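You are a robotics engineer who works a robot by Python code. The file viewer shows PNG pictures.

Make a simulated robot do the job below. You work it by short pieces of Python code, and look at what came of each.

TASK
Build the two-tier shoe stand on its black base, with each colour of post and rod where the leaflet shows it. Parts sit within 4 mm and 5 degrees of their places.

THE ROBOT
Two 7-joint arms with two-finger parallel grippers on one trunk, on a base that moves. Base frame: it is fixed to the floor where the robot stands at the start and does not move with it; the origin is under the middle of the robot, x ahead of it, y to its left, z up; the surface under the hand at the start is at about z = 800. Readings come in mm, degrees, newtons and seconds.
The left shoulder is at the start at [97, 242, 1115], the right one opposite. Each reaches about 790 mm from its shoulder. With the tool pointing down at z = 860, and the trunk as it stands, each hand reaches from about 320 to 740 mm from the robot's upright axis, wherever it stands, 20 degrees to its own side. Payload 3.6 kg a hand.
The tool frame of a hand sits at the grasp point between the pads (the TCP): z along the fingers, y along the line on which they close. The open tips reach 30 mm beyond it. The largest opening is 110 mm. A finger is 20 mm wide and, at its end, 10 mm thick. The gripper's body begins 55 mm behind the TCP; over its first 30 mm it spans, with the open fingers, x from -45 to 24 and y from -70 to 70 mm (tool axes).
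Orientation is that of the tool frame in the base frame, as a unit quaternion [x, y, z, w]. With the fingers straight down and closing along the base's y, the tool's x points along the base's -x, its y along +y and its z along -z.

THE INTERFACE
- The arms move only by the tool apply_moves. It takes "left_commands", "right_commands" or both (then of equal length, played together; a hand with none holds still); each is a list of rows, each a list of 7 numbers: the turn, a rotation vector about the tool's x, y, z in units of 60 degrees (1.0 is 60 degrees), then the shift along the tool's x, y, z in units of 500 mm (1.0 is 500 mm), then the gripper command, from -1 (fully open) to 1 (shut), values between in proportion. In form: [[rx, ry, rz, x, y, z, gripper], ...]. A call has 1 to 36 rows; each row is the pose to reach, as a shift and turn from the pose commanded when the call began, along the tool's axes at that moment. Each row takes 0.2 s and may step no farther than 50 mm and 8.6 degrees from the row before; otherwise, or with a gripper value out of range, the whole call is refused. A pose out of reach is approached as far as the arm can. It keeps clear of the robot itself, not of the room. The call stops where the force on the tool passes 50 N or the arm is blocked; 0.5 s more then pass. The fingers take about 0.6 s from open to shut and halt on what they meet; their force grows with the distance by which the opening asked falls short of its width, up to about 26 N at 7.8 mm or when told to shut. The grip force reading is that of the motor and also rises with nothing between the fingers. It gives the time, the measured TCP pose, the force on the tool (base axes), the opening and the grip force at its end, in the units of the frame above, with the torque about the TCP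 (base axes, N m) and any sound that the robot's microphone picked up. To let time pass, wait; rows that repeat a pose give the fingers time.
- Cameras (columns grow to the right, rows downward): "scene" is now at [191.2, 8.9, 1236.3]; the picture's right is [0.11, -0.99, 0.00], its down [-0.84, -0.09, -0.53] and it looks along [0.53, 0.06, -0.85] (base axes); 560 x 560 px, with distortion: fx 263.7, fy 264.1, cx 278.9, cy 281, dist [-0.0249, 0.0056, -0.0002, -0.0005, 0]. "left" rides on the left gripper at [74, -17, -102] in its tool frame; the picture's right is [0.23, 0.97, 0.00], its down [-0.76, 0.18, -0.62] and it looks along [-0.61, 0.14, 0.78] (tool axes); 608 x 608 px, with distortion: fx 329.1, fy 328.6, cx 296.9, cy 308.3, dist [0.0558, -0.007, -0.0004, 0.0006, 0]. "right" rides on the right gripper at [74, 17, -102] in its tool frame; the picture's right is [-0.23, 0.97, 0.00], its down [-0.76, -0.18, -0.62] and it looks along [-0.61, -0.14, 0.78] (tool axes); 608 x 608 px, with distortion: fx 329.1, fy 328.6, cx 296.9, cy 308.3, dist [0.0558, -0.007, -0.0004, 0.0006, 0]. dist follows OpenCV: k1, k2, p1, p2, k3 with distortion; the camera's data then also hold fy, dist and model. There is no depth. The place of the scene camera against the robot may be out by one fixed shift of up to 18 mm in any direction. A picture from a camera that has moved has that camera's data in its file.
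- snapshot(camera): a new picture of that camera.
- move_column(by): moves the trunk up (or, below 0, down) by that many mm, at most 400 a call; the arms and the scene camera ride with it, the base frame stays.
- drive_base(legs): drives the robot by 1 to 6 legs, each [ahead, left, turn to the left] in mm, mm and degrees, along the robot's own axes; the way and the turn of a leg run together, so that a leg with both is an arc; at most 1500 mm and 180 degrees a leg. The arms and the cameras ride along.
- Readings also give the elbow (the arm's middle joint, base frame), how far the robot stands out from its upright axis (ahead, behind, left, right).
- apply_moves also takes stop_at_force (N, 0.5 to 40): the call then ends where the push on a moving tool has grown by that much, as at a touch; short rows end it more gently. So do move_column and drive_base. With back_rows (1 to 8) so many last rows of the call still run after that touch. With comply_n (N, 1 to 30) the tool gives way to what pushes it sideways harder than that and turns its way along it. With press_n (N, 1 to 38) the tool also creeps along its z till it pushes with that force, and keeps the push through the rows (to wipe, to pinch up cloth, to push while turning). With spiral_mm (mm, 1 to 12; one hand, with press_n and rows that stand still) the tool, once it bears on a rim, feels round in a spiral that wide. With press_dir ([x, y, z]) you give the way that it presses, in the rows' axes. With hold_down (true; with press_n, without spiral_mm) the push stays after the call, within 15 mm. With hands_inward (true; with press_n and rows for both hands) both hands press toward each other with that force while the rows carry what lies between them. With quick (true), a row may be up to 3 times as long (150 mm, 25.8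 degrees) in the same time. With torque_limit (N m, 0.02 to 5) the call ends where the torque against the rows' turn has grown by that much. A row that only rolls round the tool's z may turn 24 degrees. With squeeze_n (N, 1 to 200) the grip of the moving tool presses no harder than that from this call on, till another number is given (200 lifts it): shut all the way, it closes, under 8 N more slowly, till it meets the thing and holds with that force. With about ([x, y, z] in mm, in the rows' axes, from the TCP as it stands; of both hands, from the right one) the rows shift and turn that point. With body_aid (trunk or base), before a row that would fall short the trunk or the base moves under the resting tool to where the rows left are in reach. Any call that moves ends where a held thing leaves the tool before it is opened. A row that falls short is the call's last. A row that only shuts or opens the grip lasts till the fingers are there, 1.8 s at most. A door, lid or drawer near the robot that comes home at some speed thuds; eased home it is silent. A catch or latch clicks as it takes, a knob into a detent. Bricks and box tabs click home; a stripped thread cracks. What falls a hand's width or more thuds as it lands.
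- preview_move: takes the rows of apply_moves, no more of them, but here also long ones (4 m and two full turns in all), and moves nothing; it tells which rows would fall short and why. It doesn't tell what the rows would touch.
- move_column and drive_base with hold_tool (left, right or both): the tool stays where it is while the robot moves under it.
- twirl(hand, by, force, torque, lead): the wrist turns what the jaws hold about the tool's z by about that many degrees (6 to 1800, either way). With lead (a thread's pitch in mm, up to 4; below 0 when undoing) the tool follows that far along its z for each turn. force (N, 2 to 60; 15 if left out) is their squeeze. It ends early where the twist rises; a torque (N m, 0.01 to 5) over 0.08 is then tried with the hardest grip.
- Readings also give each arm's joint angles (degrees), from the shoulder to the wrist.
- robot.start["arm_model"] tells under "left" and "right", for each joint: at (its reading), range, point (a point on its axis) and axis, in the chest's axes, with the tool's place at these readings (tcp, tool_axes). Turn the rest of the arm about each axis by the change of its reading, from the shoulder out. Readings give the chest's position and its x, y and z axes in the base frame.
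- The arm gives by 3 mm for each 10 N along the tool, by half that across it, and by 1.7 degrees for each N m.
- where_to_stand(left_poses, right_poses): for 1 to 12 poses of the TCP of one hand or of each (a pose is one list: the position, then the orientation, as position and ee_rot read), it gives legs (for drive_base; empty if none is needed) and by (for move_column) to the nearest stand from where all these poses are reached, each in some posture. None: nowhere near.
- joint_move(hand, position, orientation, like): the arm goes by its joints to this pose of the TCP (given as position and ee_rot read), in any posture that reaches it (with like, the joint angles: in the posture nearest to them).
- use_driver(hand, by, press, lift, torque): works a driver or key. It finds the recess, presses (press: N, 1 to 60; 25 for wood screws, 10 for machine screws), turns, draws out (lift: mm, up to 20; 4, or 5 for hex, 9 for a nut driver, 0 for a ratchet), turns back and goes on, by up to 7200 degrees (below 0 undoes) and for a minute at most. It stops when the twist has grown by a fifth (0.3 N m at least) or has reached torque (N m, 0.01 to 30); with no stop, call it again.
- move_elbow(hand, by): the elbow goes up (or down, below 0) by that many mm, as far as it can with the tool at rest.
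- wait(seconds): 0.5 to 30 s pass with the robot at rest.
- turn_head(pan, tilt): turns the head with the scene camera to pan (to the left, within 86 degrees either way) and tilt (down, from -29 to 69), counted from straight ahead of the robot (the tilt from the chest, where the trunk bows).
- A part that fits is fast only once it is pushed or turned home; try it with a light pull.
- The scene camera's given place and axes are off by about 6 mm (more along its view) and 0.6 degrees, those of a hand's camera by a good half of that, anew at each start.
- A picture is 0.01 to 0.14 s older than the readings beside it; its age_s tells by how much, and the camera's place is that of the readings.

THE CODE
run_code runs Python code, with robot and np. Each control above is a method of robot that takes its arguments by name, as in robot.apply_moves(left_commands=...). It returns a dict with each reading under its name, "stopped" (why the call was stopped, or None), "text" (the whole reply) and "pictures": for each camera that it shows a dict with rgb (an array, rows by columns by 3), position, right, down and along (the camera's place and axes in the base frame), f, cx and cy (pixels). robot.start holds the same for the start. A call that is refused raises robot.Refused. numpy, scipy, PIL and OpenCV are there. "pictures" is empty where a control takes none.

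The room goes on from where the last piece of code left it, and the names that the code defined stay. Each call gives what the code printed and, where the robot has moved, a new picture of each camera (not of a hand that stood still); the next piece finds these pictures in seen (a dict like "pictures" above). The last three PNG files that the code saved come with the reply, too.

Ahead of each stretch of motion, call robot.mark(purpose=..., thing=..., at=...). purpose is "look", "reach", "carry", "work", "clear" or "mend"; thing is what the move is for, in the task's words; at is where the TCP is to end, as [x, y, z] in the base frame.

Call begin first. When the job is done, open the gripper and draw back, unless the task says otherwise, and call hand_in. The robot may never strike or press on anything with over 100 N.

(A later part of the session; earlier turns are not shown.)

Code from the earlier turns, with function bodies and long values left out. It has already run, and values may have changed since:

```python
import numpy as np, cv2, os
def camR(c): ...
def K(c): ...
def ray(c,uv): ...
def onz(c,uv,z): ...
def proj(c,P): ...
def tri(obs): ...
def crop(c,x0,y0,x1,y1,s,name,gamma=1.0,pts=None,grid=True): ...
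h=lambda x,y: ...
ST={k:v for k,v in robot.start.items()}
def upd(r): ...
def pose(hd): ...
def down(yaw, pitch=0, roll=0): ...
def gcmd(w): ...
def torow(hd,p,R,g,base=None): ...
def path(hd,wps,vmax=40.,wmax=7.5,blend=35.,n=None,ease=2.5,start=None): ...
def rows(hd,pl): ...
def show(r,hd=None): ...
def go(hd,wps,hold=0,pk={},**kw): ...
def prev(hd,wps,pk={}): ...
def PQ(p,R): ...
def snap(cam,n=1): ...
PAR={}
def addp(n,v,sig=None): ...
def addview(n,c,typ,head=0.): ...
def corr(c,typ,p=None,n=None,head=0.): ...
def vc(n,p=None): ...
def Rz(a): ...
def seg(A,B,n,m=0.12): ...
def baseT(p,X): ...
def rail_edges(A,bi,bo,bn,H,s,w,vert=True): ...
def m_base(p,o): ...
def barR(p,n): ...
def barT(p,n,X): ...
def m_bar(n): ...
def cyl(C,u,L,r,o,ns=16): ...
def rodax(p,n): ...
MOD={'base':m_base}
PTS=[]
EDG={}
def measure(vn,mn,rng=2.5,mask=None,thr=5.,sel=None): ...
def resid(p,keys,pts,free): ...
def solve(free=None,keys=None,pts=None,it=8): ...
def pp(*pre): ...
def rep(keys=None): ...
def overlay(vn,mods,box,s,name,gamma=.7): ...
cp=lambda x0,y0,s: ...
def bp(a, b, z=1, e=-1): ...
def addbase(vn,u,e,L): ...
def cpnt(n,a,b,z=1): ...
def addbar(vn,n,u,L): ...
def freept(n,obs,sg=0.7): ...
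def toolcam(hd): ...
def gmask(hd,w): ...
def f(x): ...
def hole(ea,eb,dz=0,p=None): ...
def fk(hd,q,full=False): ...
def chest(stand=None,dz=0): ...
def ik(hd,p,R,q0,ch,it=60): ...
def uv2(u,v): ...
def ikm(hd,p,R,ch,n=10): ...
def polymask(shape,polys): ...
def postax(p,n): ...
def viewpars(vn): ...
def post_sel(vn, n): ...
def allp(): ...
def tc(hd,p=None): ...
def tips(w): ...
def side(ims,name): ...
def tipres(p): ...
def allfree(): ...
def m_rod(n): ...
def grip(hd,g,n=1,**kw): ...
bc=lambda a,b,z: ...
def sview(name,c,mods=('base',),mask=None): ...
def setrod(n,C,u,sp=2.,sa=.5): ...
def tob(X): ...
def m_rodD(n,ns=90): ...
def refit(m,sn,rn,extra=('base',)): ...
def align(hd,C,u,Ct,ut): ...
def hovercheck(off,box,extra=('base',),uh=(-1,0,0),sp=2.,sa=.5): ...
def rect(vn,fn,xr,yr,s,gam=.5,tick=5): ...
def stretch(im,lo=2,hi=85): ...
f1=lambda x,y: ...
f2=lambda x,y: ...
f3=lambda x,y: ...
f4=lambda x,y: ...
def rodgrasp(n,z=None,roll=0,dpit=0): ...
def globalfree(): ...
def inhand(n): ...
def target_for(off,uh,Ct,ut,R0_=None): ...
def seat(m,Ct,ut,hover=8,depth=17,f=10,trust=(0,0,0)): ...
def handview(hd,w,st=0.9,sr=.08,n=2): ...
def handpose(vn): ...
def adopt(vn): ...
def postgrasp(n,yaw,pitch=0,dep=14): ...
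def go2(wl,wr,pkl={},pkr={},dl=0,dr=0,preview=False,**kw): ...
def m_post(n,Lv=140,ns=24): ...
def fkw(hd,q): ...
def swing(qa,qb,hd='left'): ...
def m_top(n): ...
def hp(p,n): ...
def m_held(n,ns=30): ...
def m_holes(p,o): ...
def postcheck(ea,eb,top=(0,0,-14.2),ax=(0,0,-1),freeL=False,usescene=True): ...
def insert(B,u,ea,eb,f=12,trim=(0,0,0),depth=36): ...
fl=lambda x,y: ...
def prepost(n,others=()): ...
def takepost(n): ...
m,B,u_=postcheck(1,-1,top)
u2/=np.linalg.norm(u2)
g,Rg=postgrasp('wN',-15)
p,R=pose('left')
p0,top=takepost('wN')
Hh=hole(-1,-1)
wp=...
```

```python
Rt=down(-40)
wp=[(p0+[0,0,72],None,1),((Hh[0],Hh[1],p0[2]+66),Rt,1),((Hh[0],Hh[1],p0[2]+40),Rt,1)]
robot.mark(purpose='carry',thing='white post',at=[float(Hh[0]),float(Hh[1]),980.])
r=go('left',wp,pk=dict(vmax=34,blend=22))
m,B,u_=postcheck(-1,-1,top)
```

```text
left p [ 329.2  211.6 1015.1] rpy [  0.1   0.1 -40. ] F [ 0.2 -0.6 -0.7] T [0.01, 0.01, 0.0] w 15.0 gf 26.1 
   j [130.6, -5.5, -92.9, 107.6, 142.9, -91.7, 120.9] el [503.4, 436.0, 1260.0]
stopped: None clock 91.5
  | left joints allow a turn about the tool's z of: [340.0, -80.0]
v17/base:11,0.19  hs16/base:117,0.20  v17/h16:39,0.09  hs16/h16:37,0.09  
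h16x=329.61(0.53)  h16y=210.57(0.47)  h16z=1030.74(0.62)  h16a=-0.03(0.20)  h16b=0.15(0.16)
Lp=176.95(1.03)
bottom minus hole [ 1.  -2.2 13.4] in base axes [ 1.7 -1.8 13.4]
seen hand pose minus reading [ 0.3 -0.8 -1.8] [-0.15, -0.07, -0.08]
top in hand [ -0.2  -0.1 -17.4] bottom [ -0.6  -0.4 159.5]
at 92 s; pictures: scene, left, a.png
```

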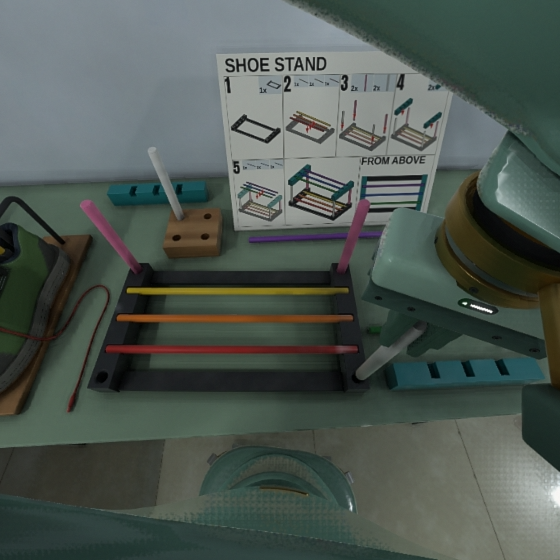

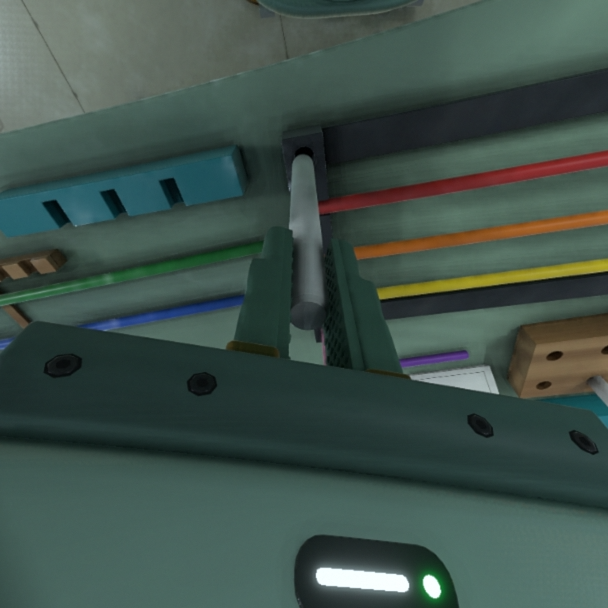

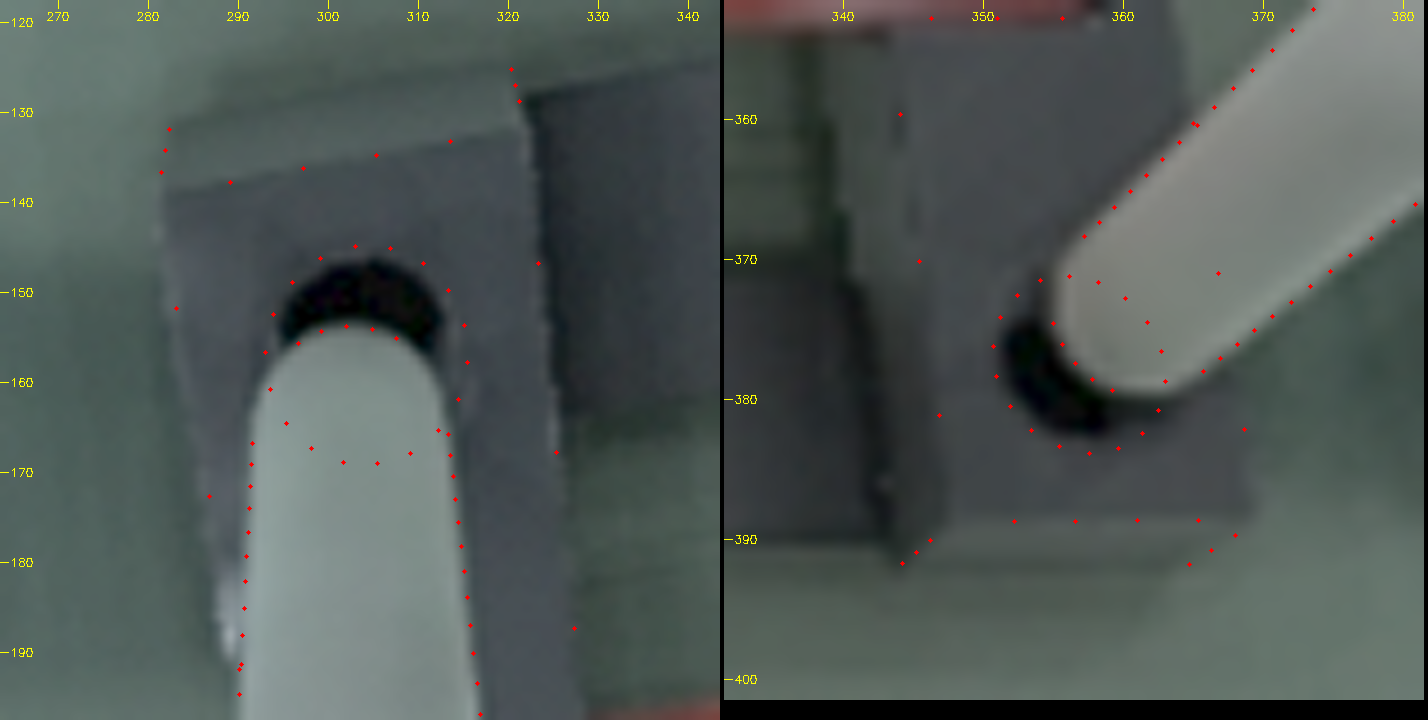

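```python
d=insert(B,u_,-1,-1,trim=(0.2,-0.3,0),depth=32)
```

```text
left p [328.6 213.1 979.2] rpy [  0.1   0.1 -40. ] F [0.2 0.5 2.5] T [0.04, 0.0, 0.01] w 15.0 gf 26.0 
   j [127.1, -6.5, -96.5, 109.6, 136.5, -87.7, 121.6] el [509.7, 425.2, 1241.7]
stopped: stopped in row 11 (left hand): the force on the tool changed by as much as was asked; the commanded pose now lies on the row's line, as far along as the tool got clock 94.3
  | left joints allow a turn about the tool's z of: [340.0, -90.0] | stopped in row 11 (left hand): the force on the tool changed by as much as was asked; the commanded pose now lies on the row's line, as far along as the tool got
target [ 328.6  212.2 1004.9] depth 20.703374441794267
at 94 s; pictures: scene, left
```

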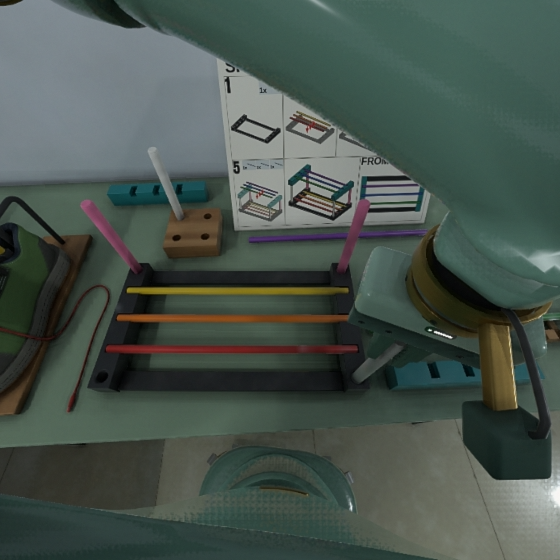

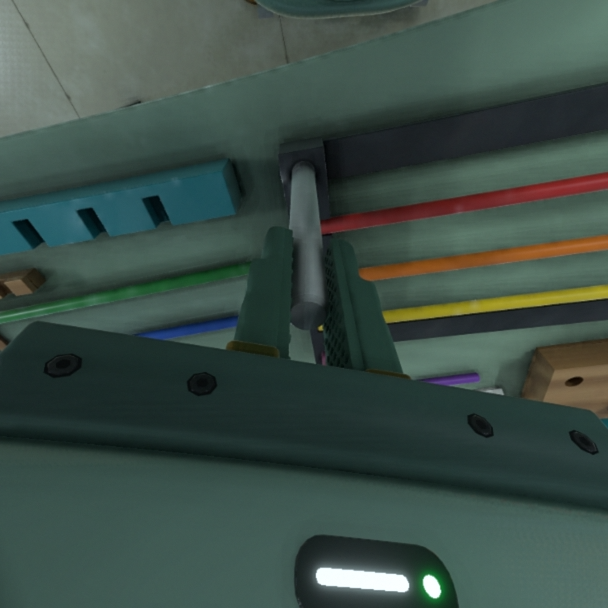

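```python
robot.mark(purpose='clear',thing='white post',at=[328,213,1055])
grip('left',gcmd(34))
g,Rg=postgrasp('wF',-15); p,R=pose('left')
wp=[(p+[0,0,85],None,None),(g+[0,0,88],Rg,None),(g+[0,0,50],Rg,None)]
prev('left',wp,dict(blend=28))
robot.mark(purpose='reach',thing='white post',at=list(map(float,g)))
r=go('left',wp,pk=dict(blend=28))
prepost('wF',('c2','purple'))
```

```text
left p [328.8 213.6 979.1] rpy [  0.1   0.1 -40. ] F [ 0.2 -0.4  0. ] T [-0.03, 0.03, 0.0] w 34.1 gf 0.0 
   j [127.2, -6.4, -96.5, 109.8, 136.5, -87.6, 121.6] el [509.8, 426.7, 1242.1]
stopped: None clock 95.0
  | left joints allow a turn about the tool's z of: [340.0, -90.0]
17 every row is in reach
left p [ 731.7  417.1 1022.2] rpy [ -0.    0.1 -15.3] F [0.  0.6 0.9] T [0.0, 0.0, 0.0] w 34.1 gf 0.1 
   j [122.0, 39.9, -102.4, 80.7, 142.0, -113.5, 85.9] el [581.4, 661.1, 1191.8]
stopped: None clock 99.1
  | left joints allow a turn about the tool's z of: [290.0, -110.0]
v18/wFD:53,0.13  v18/c2:27,0.21  v18/purple:10,0.12  
wFx=731.05(0.29)  wFy=415.40(0.25)  wFa=-0.15(0.27)  wFb=0.09(0.09)
seen hand pose minus reading [-0.4 -2.1  0.9] [0.13, 0.07, 0.13]
at 99 s; pictures: scene, left, a.png
```

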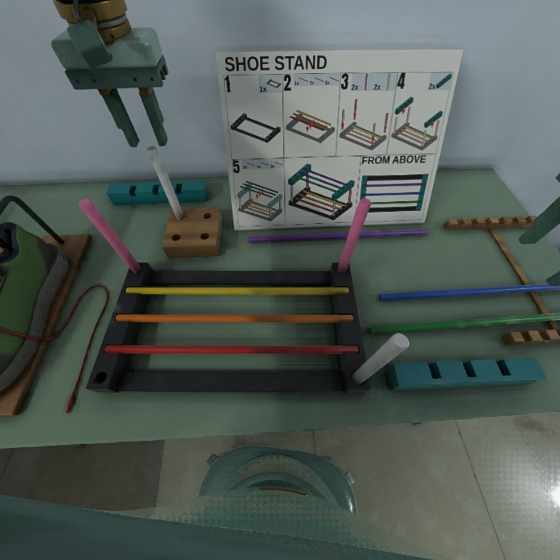

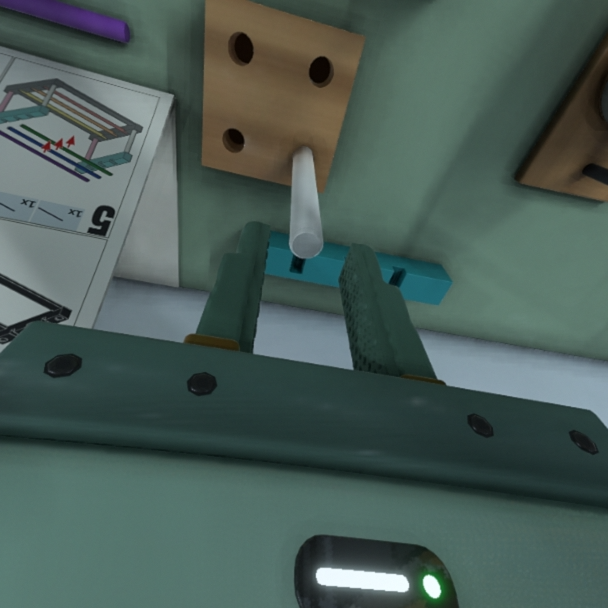

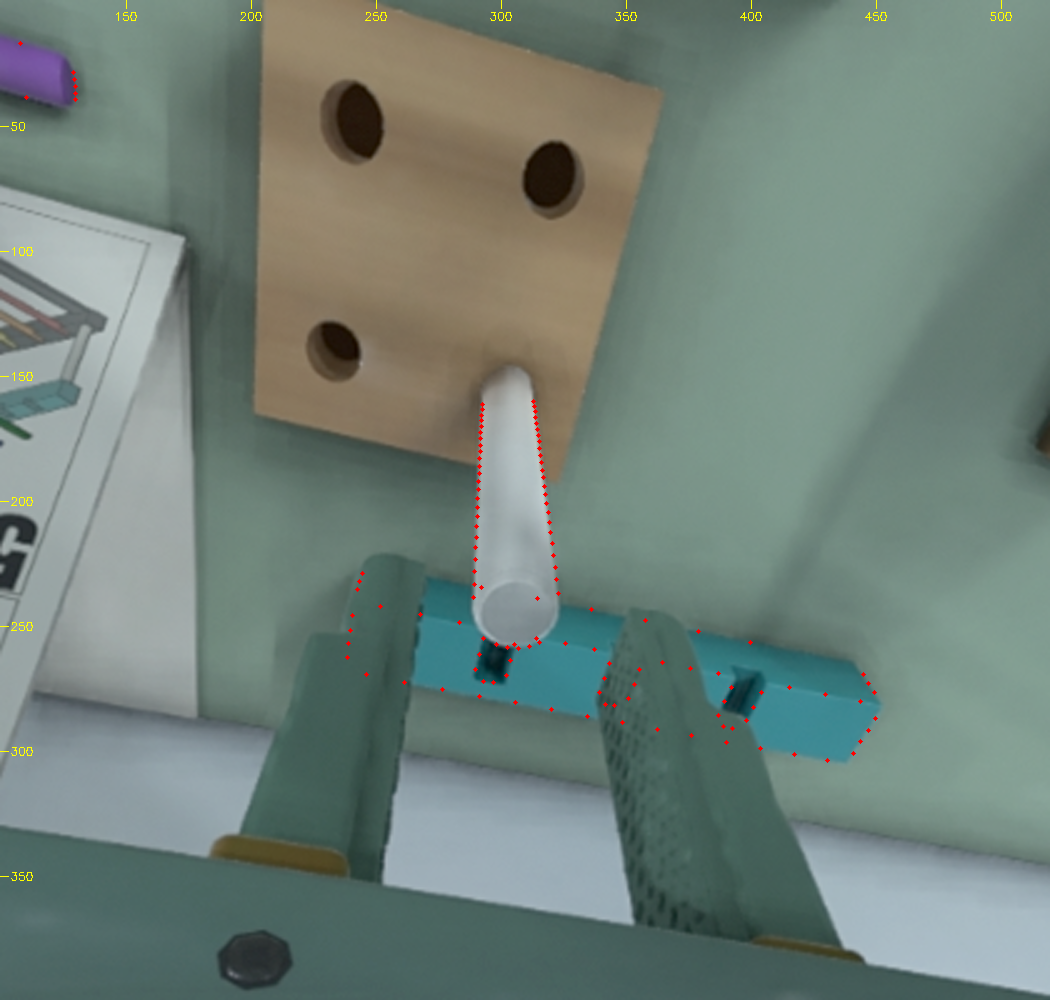

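```python
p0,top=takepost('wF')
x,y,hh=ST['robot x, y, heading']; print(x,y,hh)
Hh=hole(-1,1)
for back,lf,tn in ((70,0,0),(90,0,0),(110,0,0),(90,0,5),(70,0,8)):
    d_=Rz(hh)@[-back,lf,0]; ch=chest((x+d_[0],y+d_[1],hh+tn)); s=f'{back},{tn}: '
    for nm,hd,P_,R_ in (('NLhi','left',Hh+[0,0,190],down(-15)),('NL','left',Hh+[0,0,138],down(-15)),('bar1','right',(285,52,838),down(74)),('bar1up','right',(285,52,1050),down(100)),('bar1mid','right',(340,80,1050),down(120)),('bar1R','right',bc(0,-185,230),down(162)),('bar1R2','right',bc(0,-185,190),down(162)),('bar2L','left',bc(0,185,200),down(-18))):
        q,e,m_,el=ik(hd,P_,R_,ST[hd+'_joint angles'],ch); s+=f'{nm}:'+(f'E{e:.0f}' if e>1.5 else f'{m_:.0f}')+f'/{q[3]:.0f}/ez{el[2]:.0f}  '
    print(s)
```

```text
left p [731.8 416.7 973.2] rpy [  0.1   0.2 -14.7] F [ 0.4  0.  -0.7] T [-0.03, 0.02, -0.02] w 34.1 gf 0.2 
   j [116.4, 41.1, -102.1, 82.9, 135.2, -107.5, 84.5] el [586.5, 664.9, 1168.6]
stopped: None clock 100.4
  | left joints allow a turn about the tool's z of: [290.0, -110.0]
left p [731.3 415.7 975.2] rpy [  0.   -0.1 -14.7] F [0.1 0.7 0. ] T [0.02, 0.0, 0.0] w 15.0 gf 25.7 
   j [116.4, 41.3, -102.0, 83.5, 134.5, -107.0, 84.6] el [586.4, 666.1, 1167.1]
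stopped: None clock 101.0
  | left joints allow a turn about the tool's z of: [290.0, -110.0]
top in hand [  0.1  -0.4 -13.7] [  0.1   0.1 -57.3]
97.8 419.8 -24.3
70,0: NLhi:2/142/ez1178  NL:E13/143/ez1151  bar1:14/130/ez1039  bar1up:12/127/ez1200  bar1mid:15/119/ez1210  bar1R:19/105/ez1202  bar1R2:26/108/ez1168  bar2L:20/124/ez1172  
90,0: NLhi:6/138/ez1181  NL:3/141/ez1154  bar1:18/126/ez1038  bar1up:13/123/ez1200  bar1mid:15/114/ez1208  bar1R:20/101/ez1197  bar1R2:27/103/ez1164  bar2L:23/119/ez1173  
110,0: NLhi:10/134/ez1184  NL:7/137/ez1156  bar1:23/121/ez1037  bar1up:14/119/ez1200  bar1mid:16/109/ez1205  bar1R:20/96/ez1193  bar1R2:27/98/ez1160  bar2L:24/115/ez1174  
90,5: NLhi:10/134/ez1199  NL:7/137/ez1168  bar1:14/130/ez1047  bar1up:10/127/ez1186  bar1mid:14/119/ez1202  bar1R:19/106/ez1199  bar1R2:26/109/ez1165  bar2L:24/115/ez1182  
70,8: NLhi:9/135/ez1206  NL:6/138/ez1174  bar1:7/137/ez1061  bar1up:6/134/ez1172  bar1mid:12/126/ez1196  bar1R:18/114/ez1203  bar1R2:25/117/ez1169  bar2L:24/116/ez1186
at 101 s; pictures: scene, left
```

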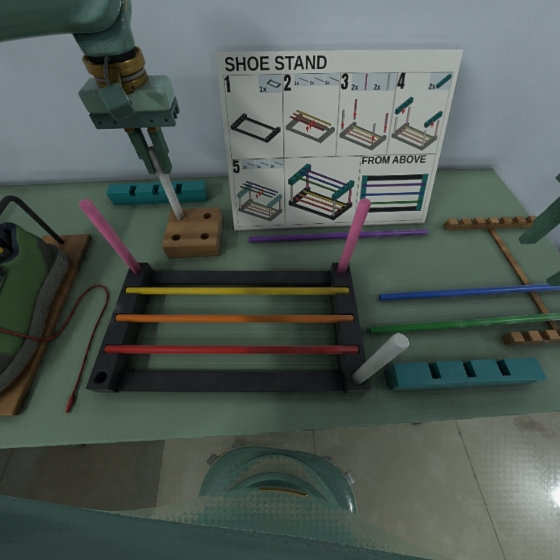

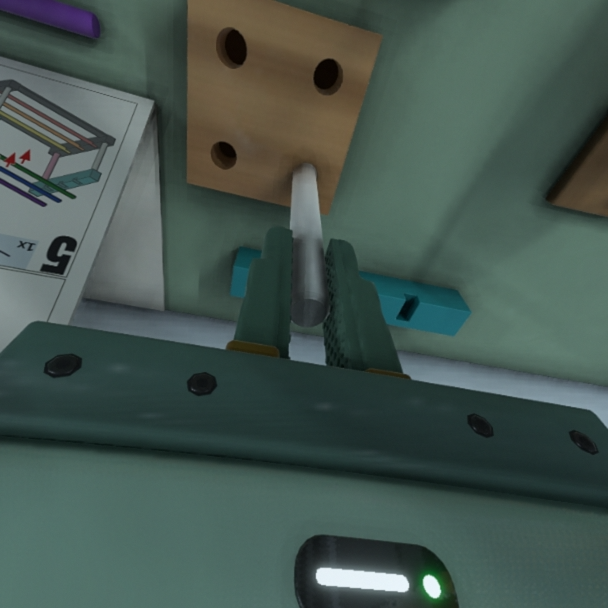

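```python
robot.mark(purpose='carry',thing='white post',at=[float(Hh[0]),float(Hh[1]),980.])
r=go('left',[(p0+[0,0,72],None,1),((610,432,p0[2]+68),None,1)],pk=dict(vmax=32,blend=22))
r=upd(robot.drive_base(legs=[[-110.,0,0]])); show(r); print(r['robot x, y, heading'])
Rt=down(-15)
wp=[((Hh[0],Hh[1],p0[2]+62),Rt,1),((Hh[0],Hh[1],p0[2]+39),Rt,1)]
pr_=prev('left',wp+[((Hh[0],Hh[1],p0[2]),Rt,1)],dict(vmax=30,blend=22))
assert 'every row' in pr_['text']
r=go('left',wp,pk=dict(vmax=30,blend=22))
m,B,u_=postcheck(-1,1,top)
```

```text
left p [ 610.   431.3 1042.4] rpy [  0.   -0.1 -14.7] F [-0.4  0.7 -0.4] T [-0.02, -0.03, -0.01] w 14.9 gf 26.4 
   j [132.5, 49.3, -104.6, 111.5, 146.5, -110.7, 105.5] el [552.4, 715.4, 1217.9]
stopped: None clock 103.2
  | left joints allow a turn about the tool's z of: [310.0, -90.0]
left p [ 509.5  479.  1043.6] rpy [ -0.1  -0.1 -14.8] F [-0.6 -0.7 -0.3] T [-0.01, -0.01, -0.02] w 14.9 gf 25.8 
   j [132.5, 49.3, -104.7, 111.4, 146.8, -110.9, 105.3] el [451.7, 763.4, 1218.9]
right p [270.4   5.6 986.9] rpy [ 0.1  0.2 74. ] F [0.2 0.4 0.2] T [0.02, -0.04, 0.0] w 55.8 gf 0.1 
   j [93.3, 64.3, -66.4, 118.9, 143.3, -133.8, 5.3] el [14.9, -104.4, 1102.0]
stopped: None clock 104.7
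[-2.7, 466.9, -24.4]
9 every row is in reach
left p [ 443.9  562.5 1013.7] rpy [ -0.    0.1 -14.7] F [ 0.7 -0.3 -0.6] T [-0.05, -0.04, 0.0] w 14.9 gf 25.8 
   j [136.8, 68.3, -107.4, 134.1, 145.7, -112.4, 110.6] el [411.6, 849.6, 1183.0]
stopped: None clock 106.5
  | left joints allow a turn about the tool's z of: [310.0, -80.0]
v20/base:14,0.19  hs19/base:114,0.18  v20/h19:43,0.08  hs19/h19:39,0.09  
h19x=446.33(0.72)  h19y=562.22(0.33)  h19z=1027.64(0.55)  h19a=0.08(0.25)  h19b=-0.08(0.11)
Lp=176.95(1.03)
bottom minus hole [ 3.  -1.3 10.3] in base axes [ 3.2 -0.3 10.3]
seen hand pose minus reading [ 2.  -0.2 -1.1] [0.02, -0.14, 0.11]
top in hand [ -0.4  -0.  -15.1] bottom [ -0.    0.1 161.9]
at 106 s; pictures: scene, right, left, a.png
```

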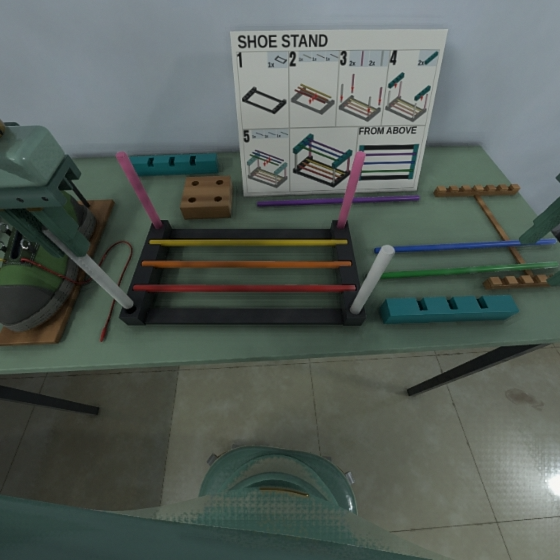

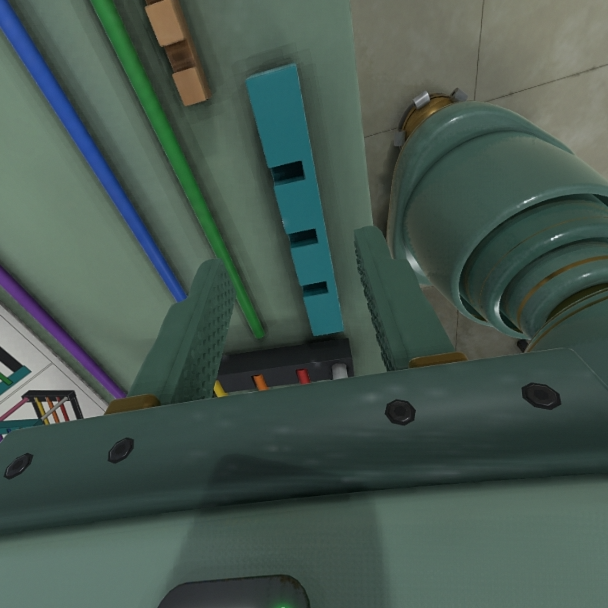

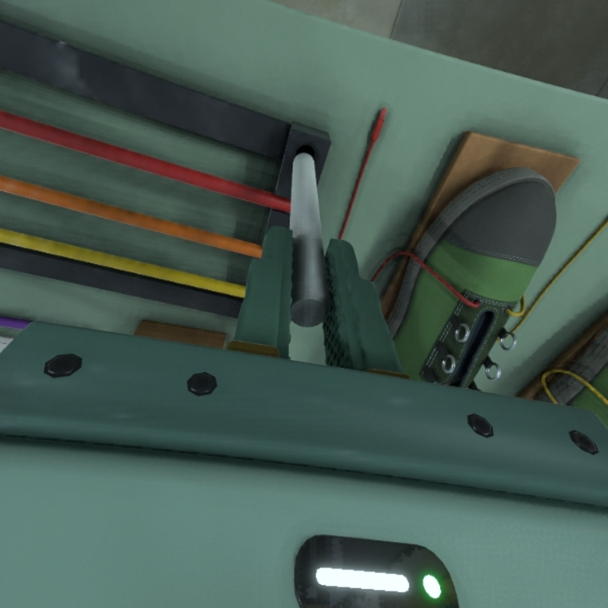

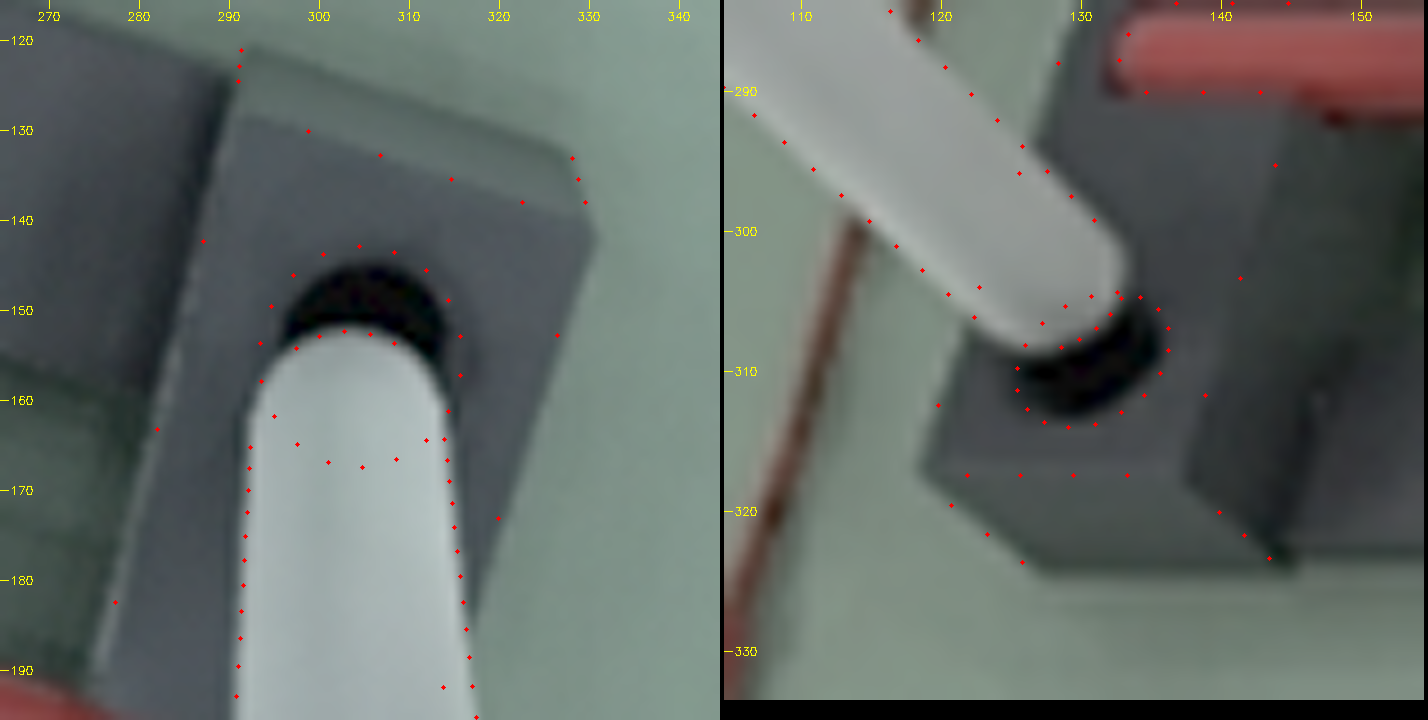

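```python
d=insert(B,u_,-1,1,trim=(0.5,0.1,0),depth=32)
```

```text
left p [442.8 564.  979.4] rpy [  0.1  -0.1 -14.8] F [0.1 0.7 2. ] T [0.03, -0.1, -0.02] w 14.9 gf 25.8 
   j [131.1, 69.6, -108.3, 136.6, 137.4, -108.1, 109.5] el [409.4, 850.4, 1168.6]
stopped: stopped in row 10 (left hand): the force on the tool changed by as much as was asked; the commanded pose now lies on the row's line, as far along as the tool got clock 109.0
  | left joints allow a turn about the tool's z of: [320.0, -70.0] | stopped in row 10 (left hand): the force on the tool changed by as much as was asked; the commanded pose now lies on the row's line, as far along as the tool got
target [ 443.2  563.8 1007.2] depth 22.823191256315226
at 109 s; pictures: scene, left
```

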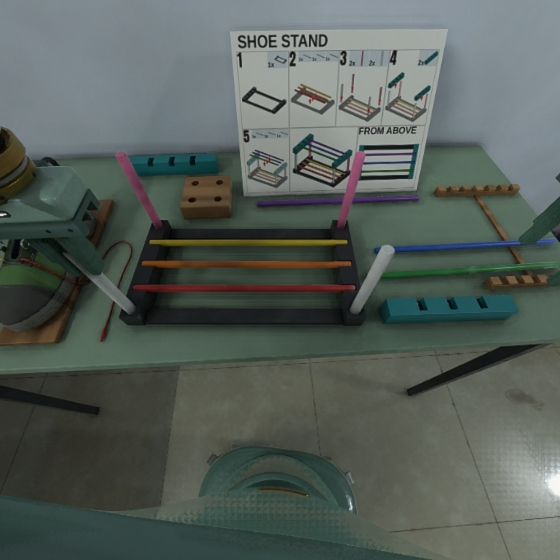

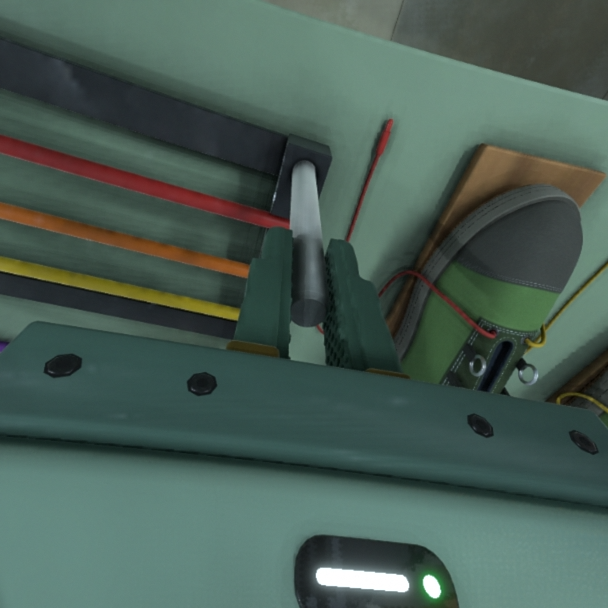

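```python
robot.mark(purpose='clear',thing='white post',at=[443,564,1055])
grip('left',gcmd(34))
p,R=pose('left')
gb=np.array([PAR['c1x'],PAR['c1y'],837.5]); Rb=down(PAR['c1yaw']+180)
wl=[(p+[0,0,80],None,None),((650,520,1068),down(-105),gcmd(50))]
wr=[(gb+[0,0,95],Rb,None),(gb+[0,0,48],Rb,None)]
go2(wl,wr,dict(blend=30),dict(blend=30,vmax=25),preview=True)
robot.mark(purpose='reach',thing='teal bar',at=list(map(float,gb)))
r=go2(wl,wr,dict(blend=30),dict(blend=30,vmax=25),dr=6)
vn=handview('right',56,st=1.2)
for rg in (6,3,2):
    measure(vn,'c1',rg,thr=8); measure(vn,'greenD',rg,thr=12); measure(vn,'blueD',rg,thr=12)
    keys=[k for k in EDG if k[0]==vn]; print(solve(viewpars(vn),keys=keys,pts=[]))
rep(keys); adopt(vn)
overlay(vn,['greenD','blueD','c1'],(0,0,608,420),2.4,'a.png')
for k in keys: del EDG[k]
```

```text
left p [441.  563.6 980. ] rpy [  0.1  -0.1 -14.8] F [-0.1  0.   0. ] T [-0.04, 0.02, -0.01] w 34.1 gf 0.1 
   j [131.2, 69.7, -108.3, 136.9, 137.5, -108.1, 109.7] el [408.9, 852.5, 1168.3]
stopped: None clock 109.9
  | left joints allow a turn about the tool's z of: [320.0, -70.0]
17 every row is in reach
left p [ 651.3  521.  1065.9] rpy [  -0.2   -0.4 -105. ] F [-0.3  0.3 -0.5] T [0.0, 0.02, -0.04] w 50.1 gf 0.0 
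   j [114.5, 45.9, -81.8, 77.4, 147.8, -138.3, 5.1] el [478.1, 732.2, 1166.0]
right p [284.5  52.  885.4] rpy [ 0.2  0.1 74.2] F [-0.2  1.4  0.3] T [-0.01, 0.02, 0.0] w 55.8 gf 0.1 
   j [77.2, 58.2, -67.2, 122.8, 121.0, -121.3, 4.4] el [39.7, -93.8, 1039.3]
stopped: None clock 114.0
  | left joints allow a turn about the tool's z of: [190.0, -200.0] | right joints allow a turn about the tool's z of: [170.0, -200.0]
(103.3, 113)
(58.9, 107)
(53.6, 111)
v21/c1:1,0.00  v21/greenD:30,0.08  v21/blueD:52,0.34  
seen hand pose minus reading [1.2 0.9 0.1] [-0.08, -0.02, 0.03]
at 114 s; pictures: scene, right, left, a.png
```

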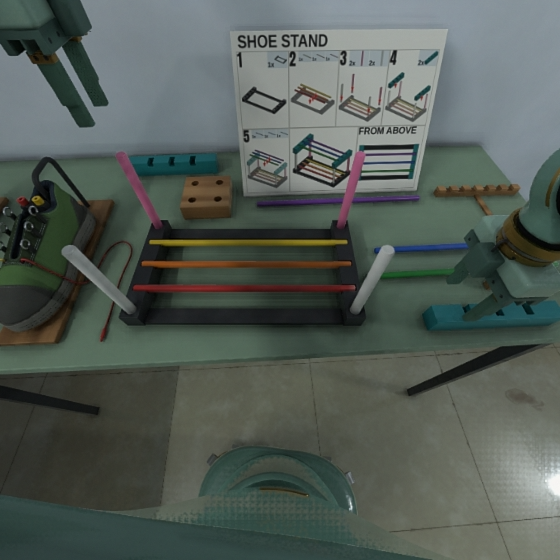

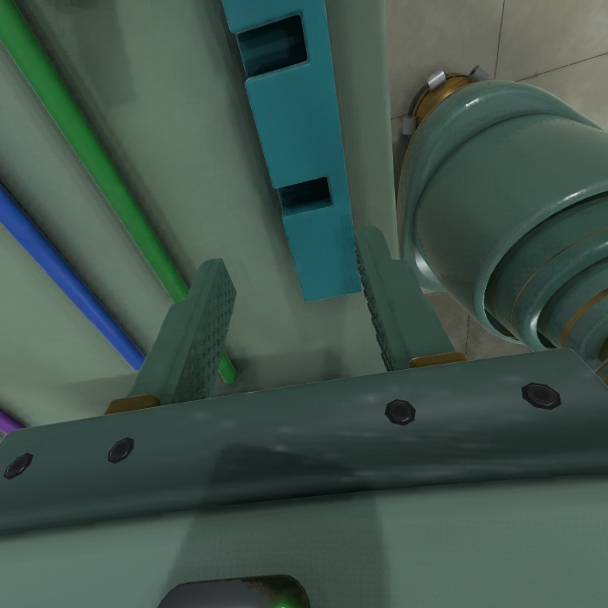

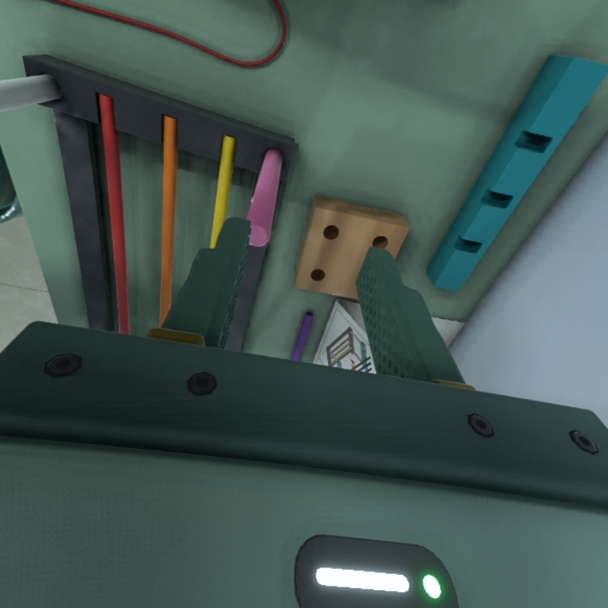

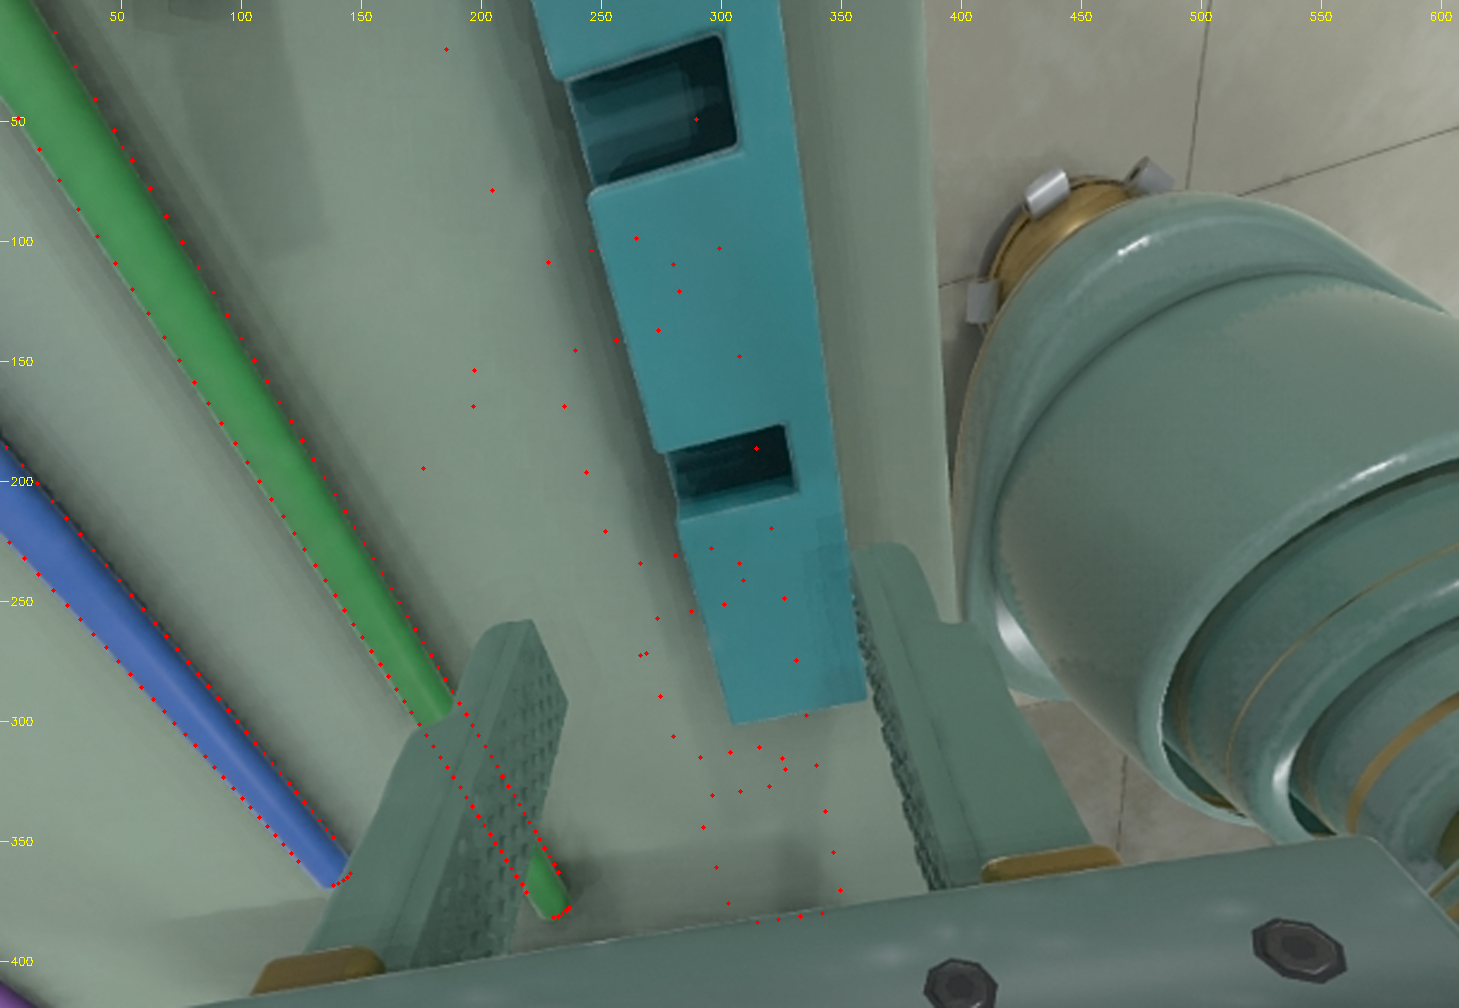

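```python
print(r['text'])
for k in [k for k in EDG if k[1]=='c1']: del EDG[k]
PTS[:]=[q for q in PTS if 'cpnt' not in q[1].__qualname__]
c=vc(vn); zb=PAR['zt']+PAR['cH']
e1,e2=onz(c,(304.5,301),zb),onz(c,(360.5,290.3),zb); e3=onz(c,(324,0),zb); e4=onz(c,(221,0),zb)
E=(e1+e2)/2; dv=(e2-e3)/np.linalg.norm(e2-e3)+(e1-e4)/np.linalg.norm(e1-e4); dv/=np.linalg.norm(dv)
Cn=E-dv*PAR['cA']; print('new centre',Cn,'yaw',np.degrees(np.arctan2(dv[1],dv[0])),'moved',Cn[:2]-[PAR['c1x'],PAR['c1y']])
PAR['c1x'],PAR['c1y']=Cn[:2]; PAR['c1yaw']=np.degrees(np.arctan2(dv[1],dv[0]))-180
sview('s3',snap('scene',5)); lv=handview('left',50)
SP={'FR':(1,-1),'FL':(1,1),'NR':(-1,-1),'NL':(-1,1)}
for n in SP: addp(n+'a',0,.7);addp(n+'b',0,.7);addp(n+'d',22.5,.5)
def sp_axis(p,n):
    u=np.array([np.radians(p[n+'a']),np.radians(p[n+'b']),1]);u/=np.linalg.norm(u)
    return hole(*SP[n],-11,p)+u*(p['Lp']-p[n+'d']+11),u
def m_sp(n,Lv=150,ns=20):
    def f(p,o):
        T,u=sp_axis(p,n); P,Tn,vis=cyl(T-u*Lv/2,u,Lv,p['pr'],o,ns); vis[2*ns:2*ns+5]=False; return P,Tn,vis
    return f
for n in SP: MOD[n]=m_sp(n)
fr=['c1x','c1y','c1yaw']+[n+k for n in SP for k in 'abd']+viewpars('s3')+viewpars(vn)+viewpars(lv)
for rg in (3,2):
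    for mn in ['base','c2','purple']+list(SP): measure('s3',mn,rg,thr=7)
    measure('s3','c1',rg,thr=7,sel=lambda i,P,q:not(455<q[0]<545 and q[1]<322))
    measure(vn,'c1',rg+1,thr=8); measure(vn,'greenD',rg,thr=12); measure(vn,'blueD',rg,thr=12)
    for mn in ['base','c2','FL','NL']: measure(lv,mn,rg+1,thr=7)
    keys=[k for k in EDG if k[0] in('s3',vn,lv)]; print(solve(fr,keys=keys,pts=[]))
rep(keys); pp('c1*',*[n+'*' for n in SP],'s3_*'); adopt(vn)
overlay('s3',['base','c1','c2','purple','green','blue']+list(SP),(50,130,560,350),3,'a.png')
overlay(vn,['greenD','blueD','c1'],(0,0,608,420),2,'b.png')
overlay(lv,['base','c2','FL','NL'],(0,0,608,420),2.4,'c.png')
```

```text
clock: 114.0
left_position: [651.3, 521.0, 1065.9]
left_ee_rot: [0.793, 0.609, -0.004, 0.001]
left_contact_force: [-0.3, 0.3, -0.5]
left_torque: [0.0, 0.02, -0.04]
left_grip_width: 50.1
left_grasp_force: 0.0
left_joint angles: [114.5, 45.9, -81.8, 77.4, 147.8, -138.3, 5.1]
left_elbow: [478.1, 732.2, 1166.0]
right_position: [284.5, 52.0, 885.4]
right_ee_rot: [-0.603, 0.798, 0.001, -0.002]
right_contact_force: [-0.2, 1.4, 0.3]
right_torque: [-0.01, 0.02, 0.0]
right_grip_width: 55.8
right_grasp_force: 0.1
right_joint angles: [77.2, 58.2, -67.2, 122.8, 121.0, -121.3, 4.4]
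right_elbow: [39.7, -93.8, 1039.3]
left joints allow a turn about the tool's z of: [190.0, -200.0]
right joints allow a turn about the tool's z of: [170.0, -200.0]
trunk travel left (down, up): [-230.0, 533.0]
robot x, y, heading: [-2.2, 466.7, -24.4]
stands out: [634.0, 296.0, 514.0, 563.0]
chest position: [66.2, 432.2, 1116.9]
chest axes: [[0.8891, -0.4023, -0.2182], [0.4123, 0.9111, 0.0], [0.1988, -0.09, 0.9759]]
head pan, tilt: [6.1, 58.0]
new centre [252.1 -13.5 840.7] yaw 74.2436280110768 moved [-33.  -65.9]
(430.6, 747)
(384.5, 759)
s3/base:115,0.19  s3/c2:66,0.20  s3/purple:39,0.40  s3/FR:41,0.15  s3/FL:45,0.20  s3/NR:45,0.08  s3/NL:45,0.08  s3/c1:28,0.46  v21/c1:27,0.34  v21/greenD:30,0.09  v21/blueD:53,0.31  v22/base:50,0.67  v22/c2:69,0.17  v22/FL:41,0.17  v22/NL:13,0.14  
c1x=252.26(0.20)  c1y=-14.36(0.39)  c1yaw=-105.25(0.14)
FRa=0.19(0.32)  FRb=-0.17(0.25)  FRd=22.42(0.46)
FLa=-0.07(0.09)  FLb=-0.01(0.08)  FLd=22.94(0.27)
NRa=-0.10(0.16)  NRb=0.02(0.19)  NRd=22.56(0.48)
NLa=-0.04(0.21)  NLb=-0.17(0.14)  NLd=22.53(0.43)
s3_r0=0.00(0.03)  s3_t0=-3.06(0.33)  s3_r1=0.01(0.03)  s3_t1=2.11(0.31)  s3_r2=0.01(0.02)  s3_t2=-1.48(0.22)
seen hand pose minus reading [-0.3 -1.1 -0.2] [-0.04, -0.05, 0.01]
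at 114 s; pictures: a.png, b.png, c.png
```

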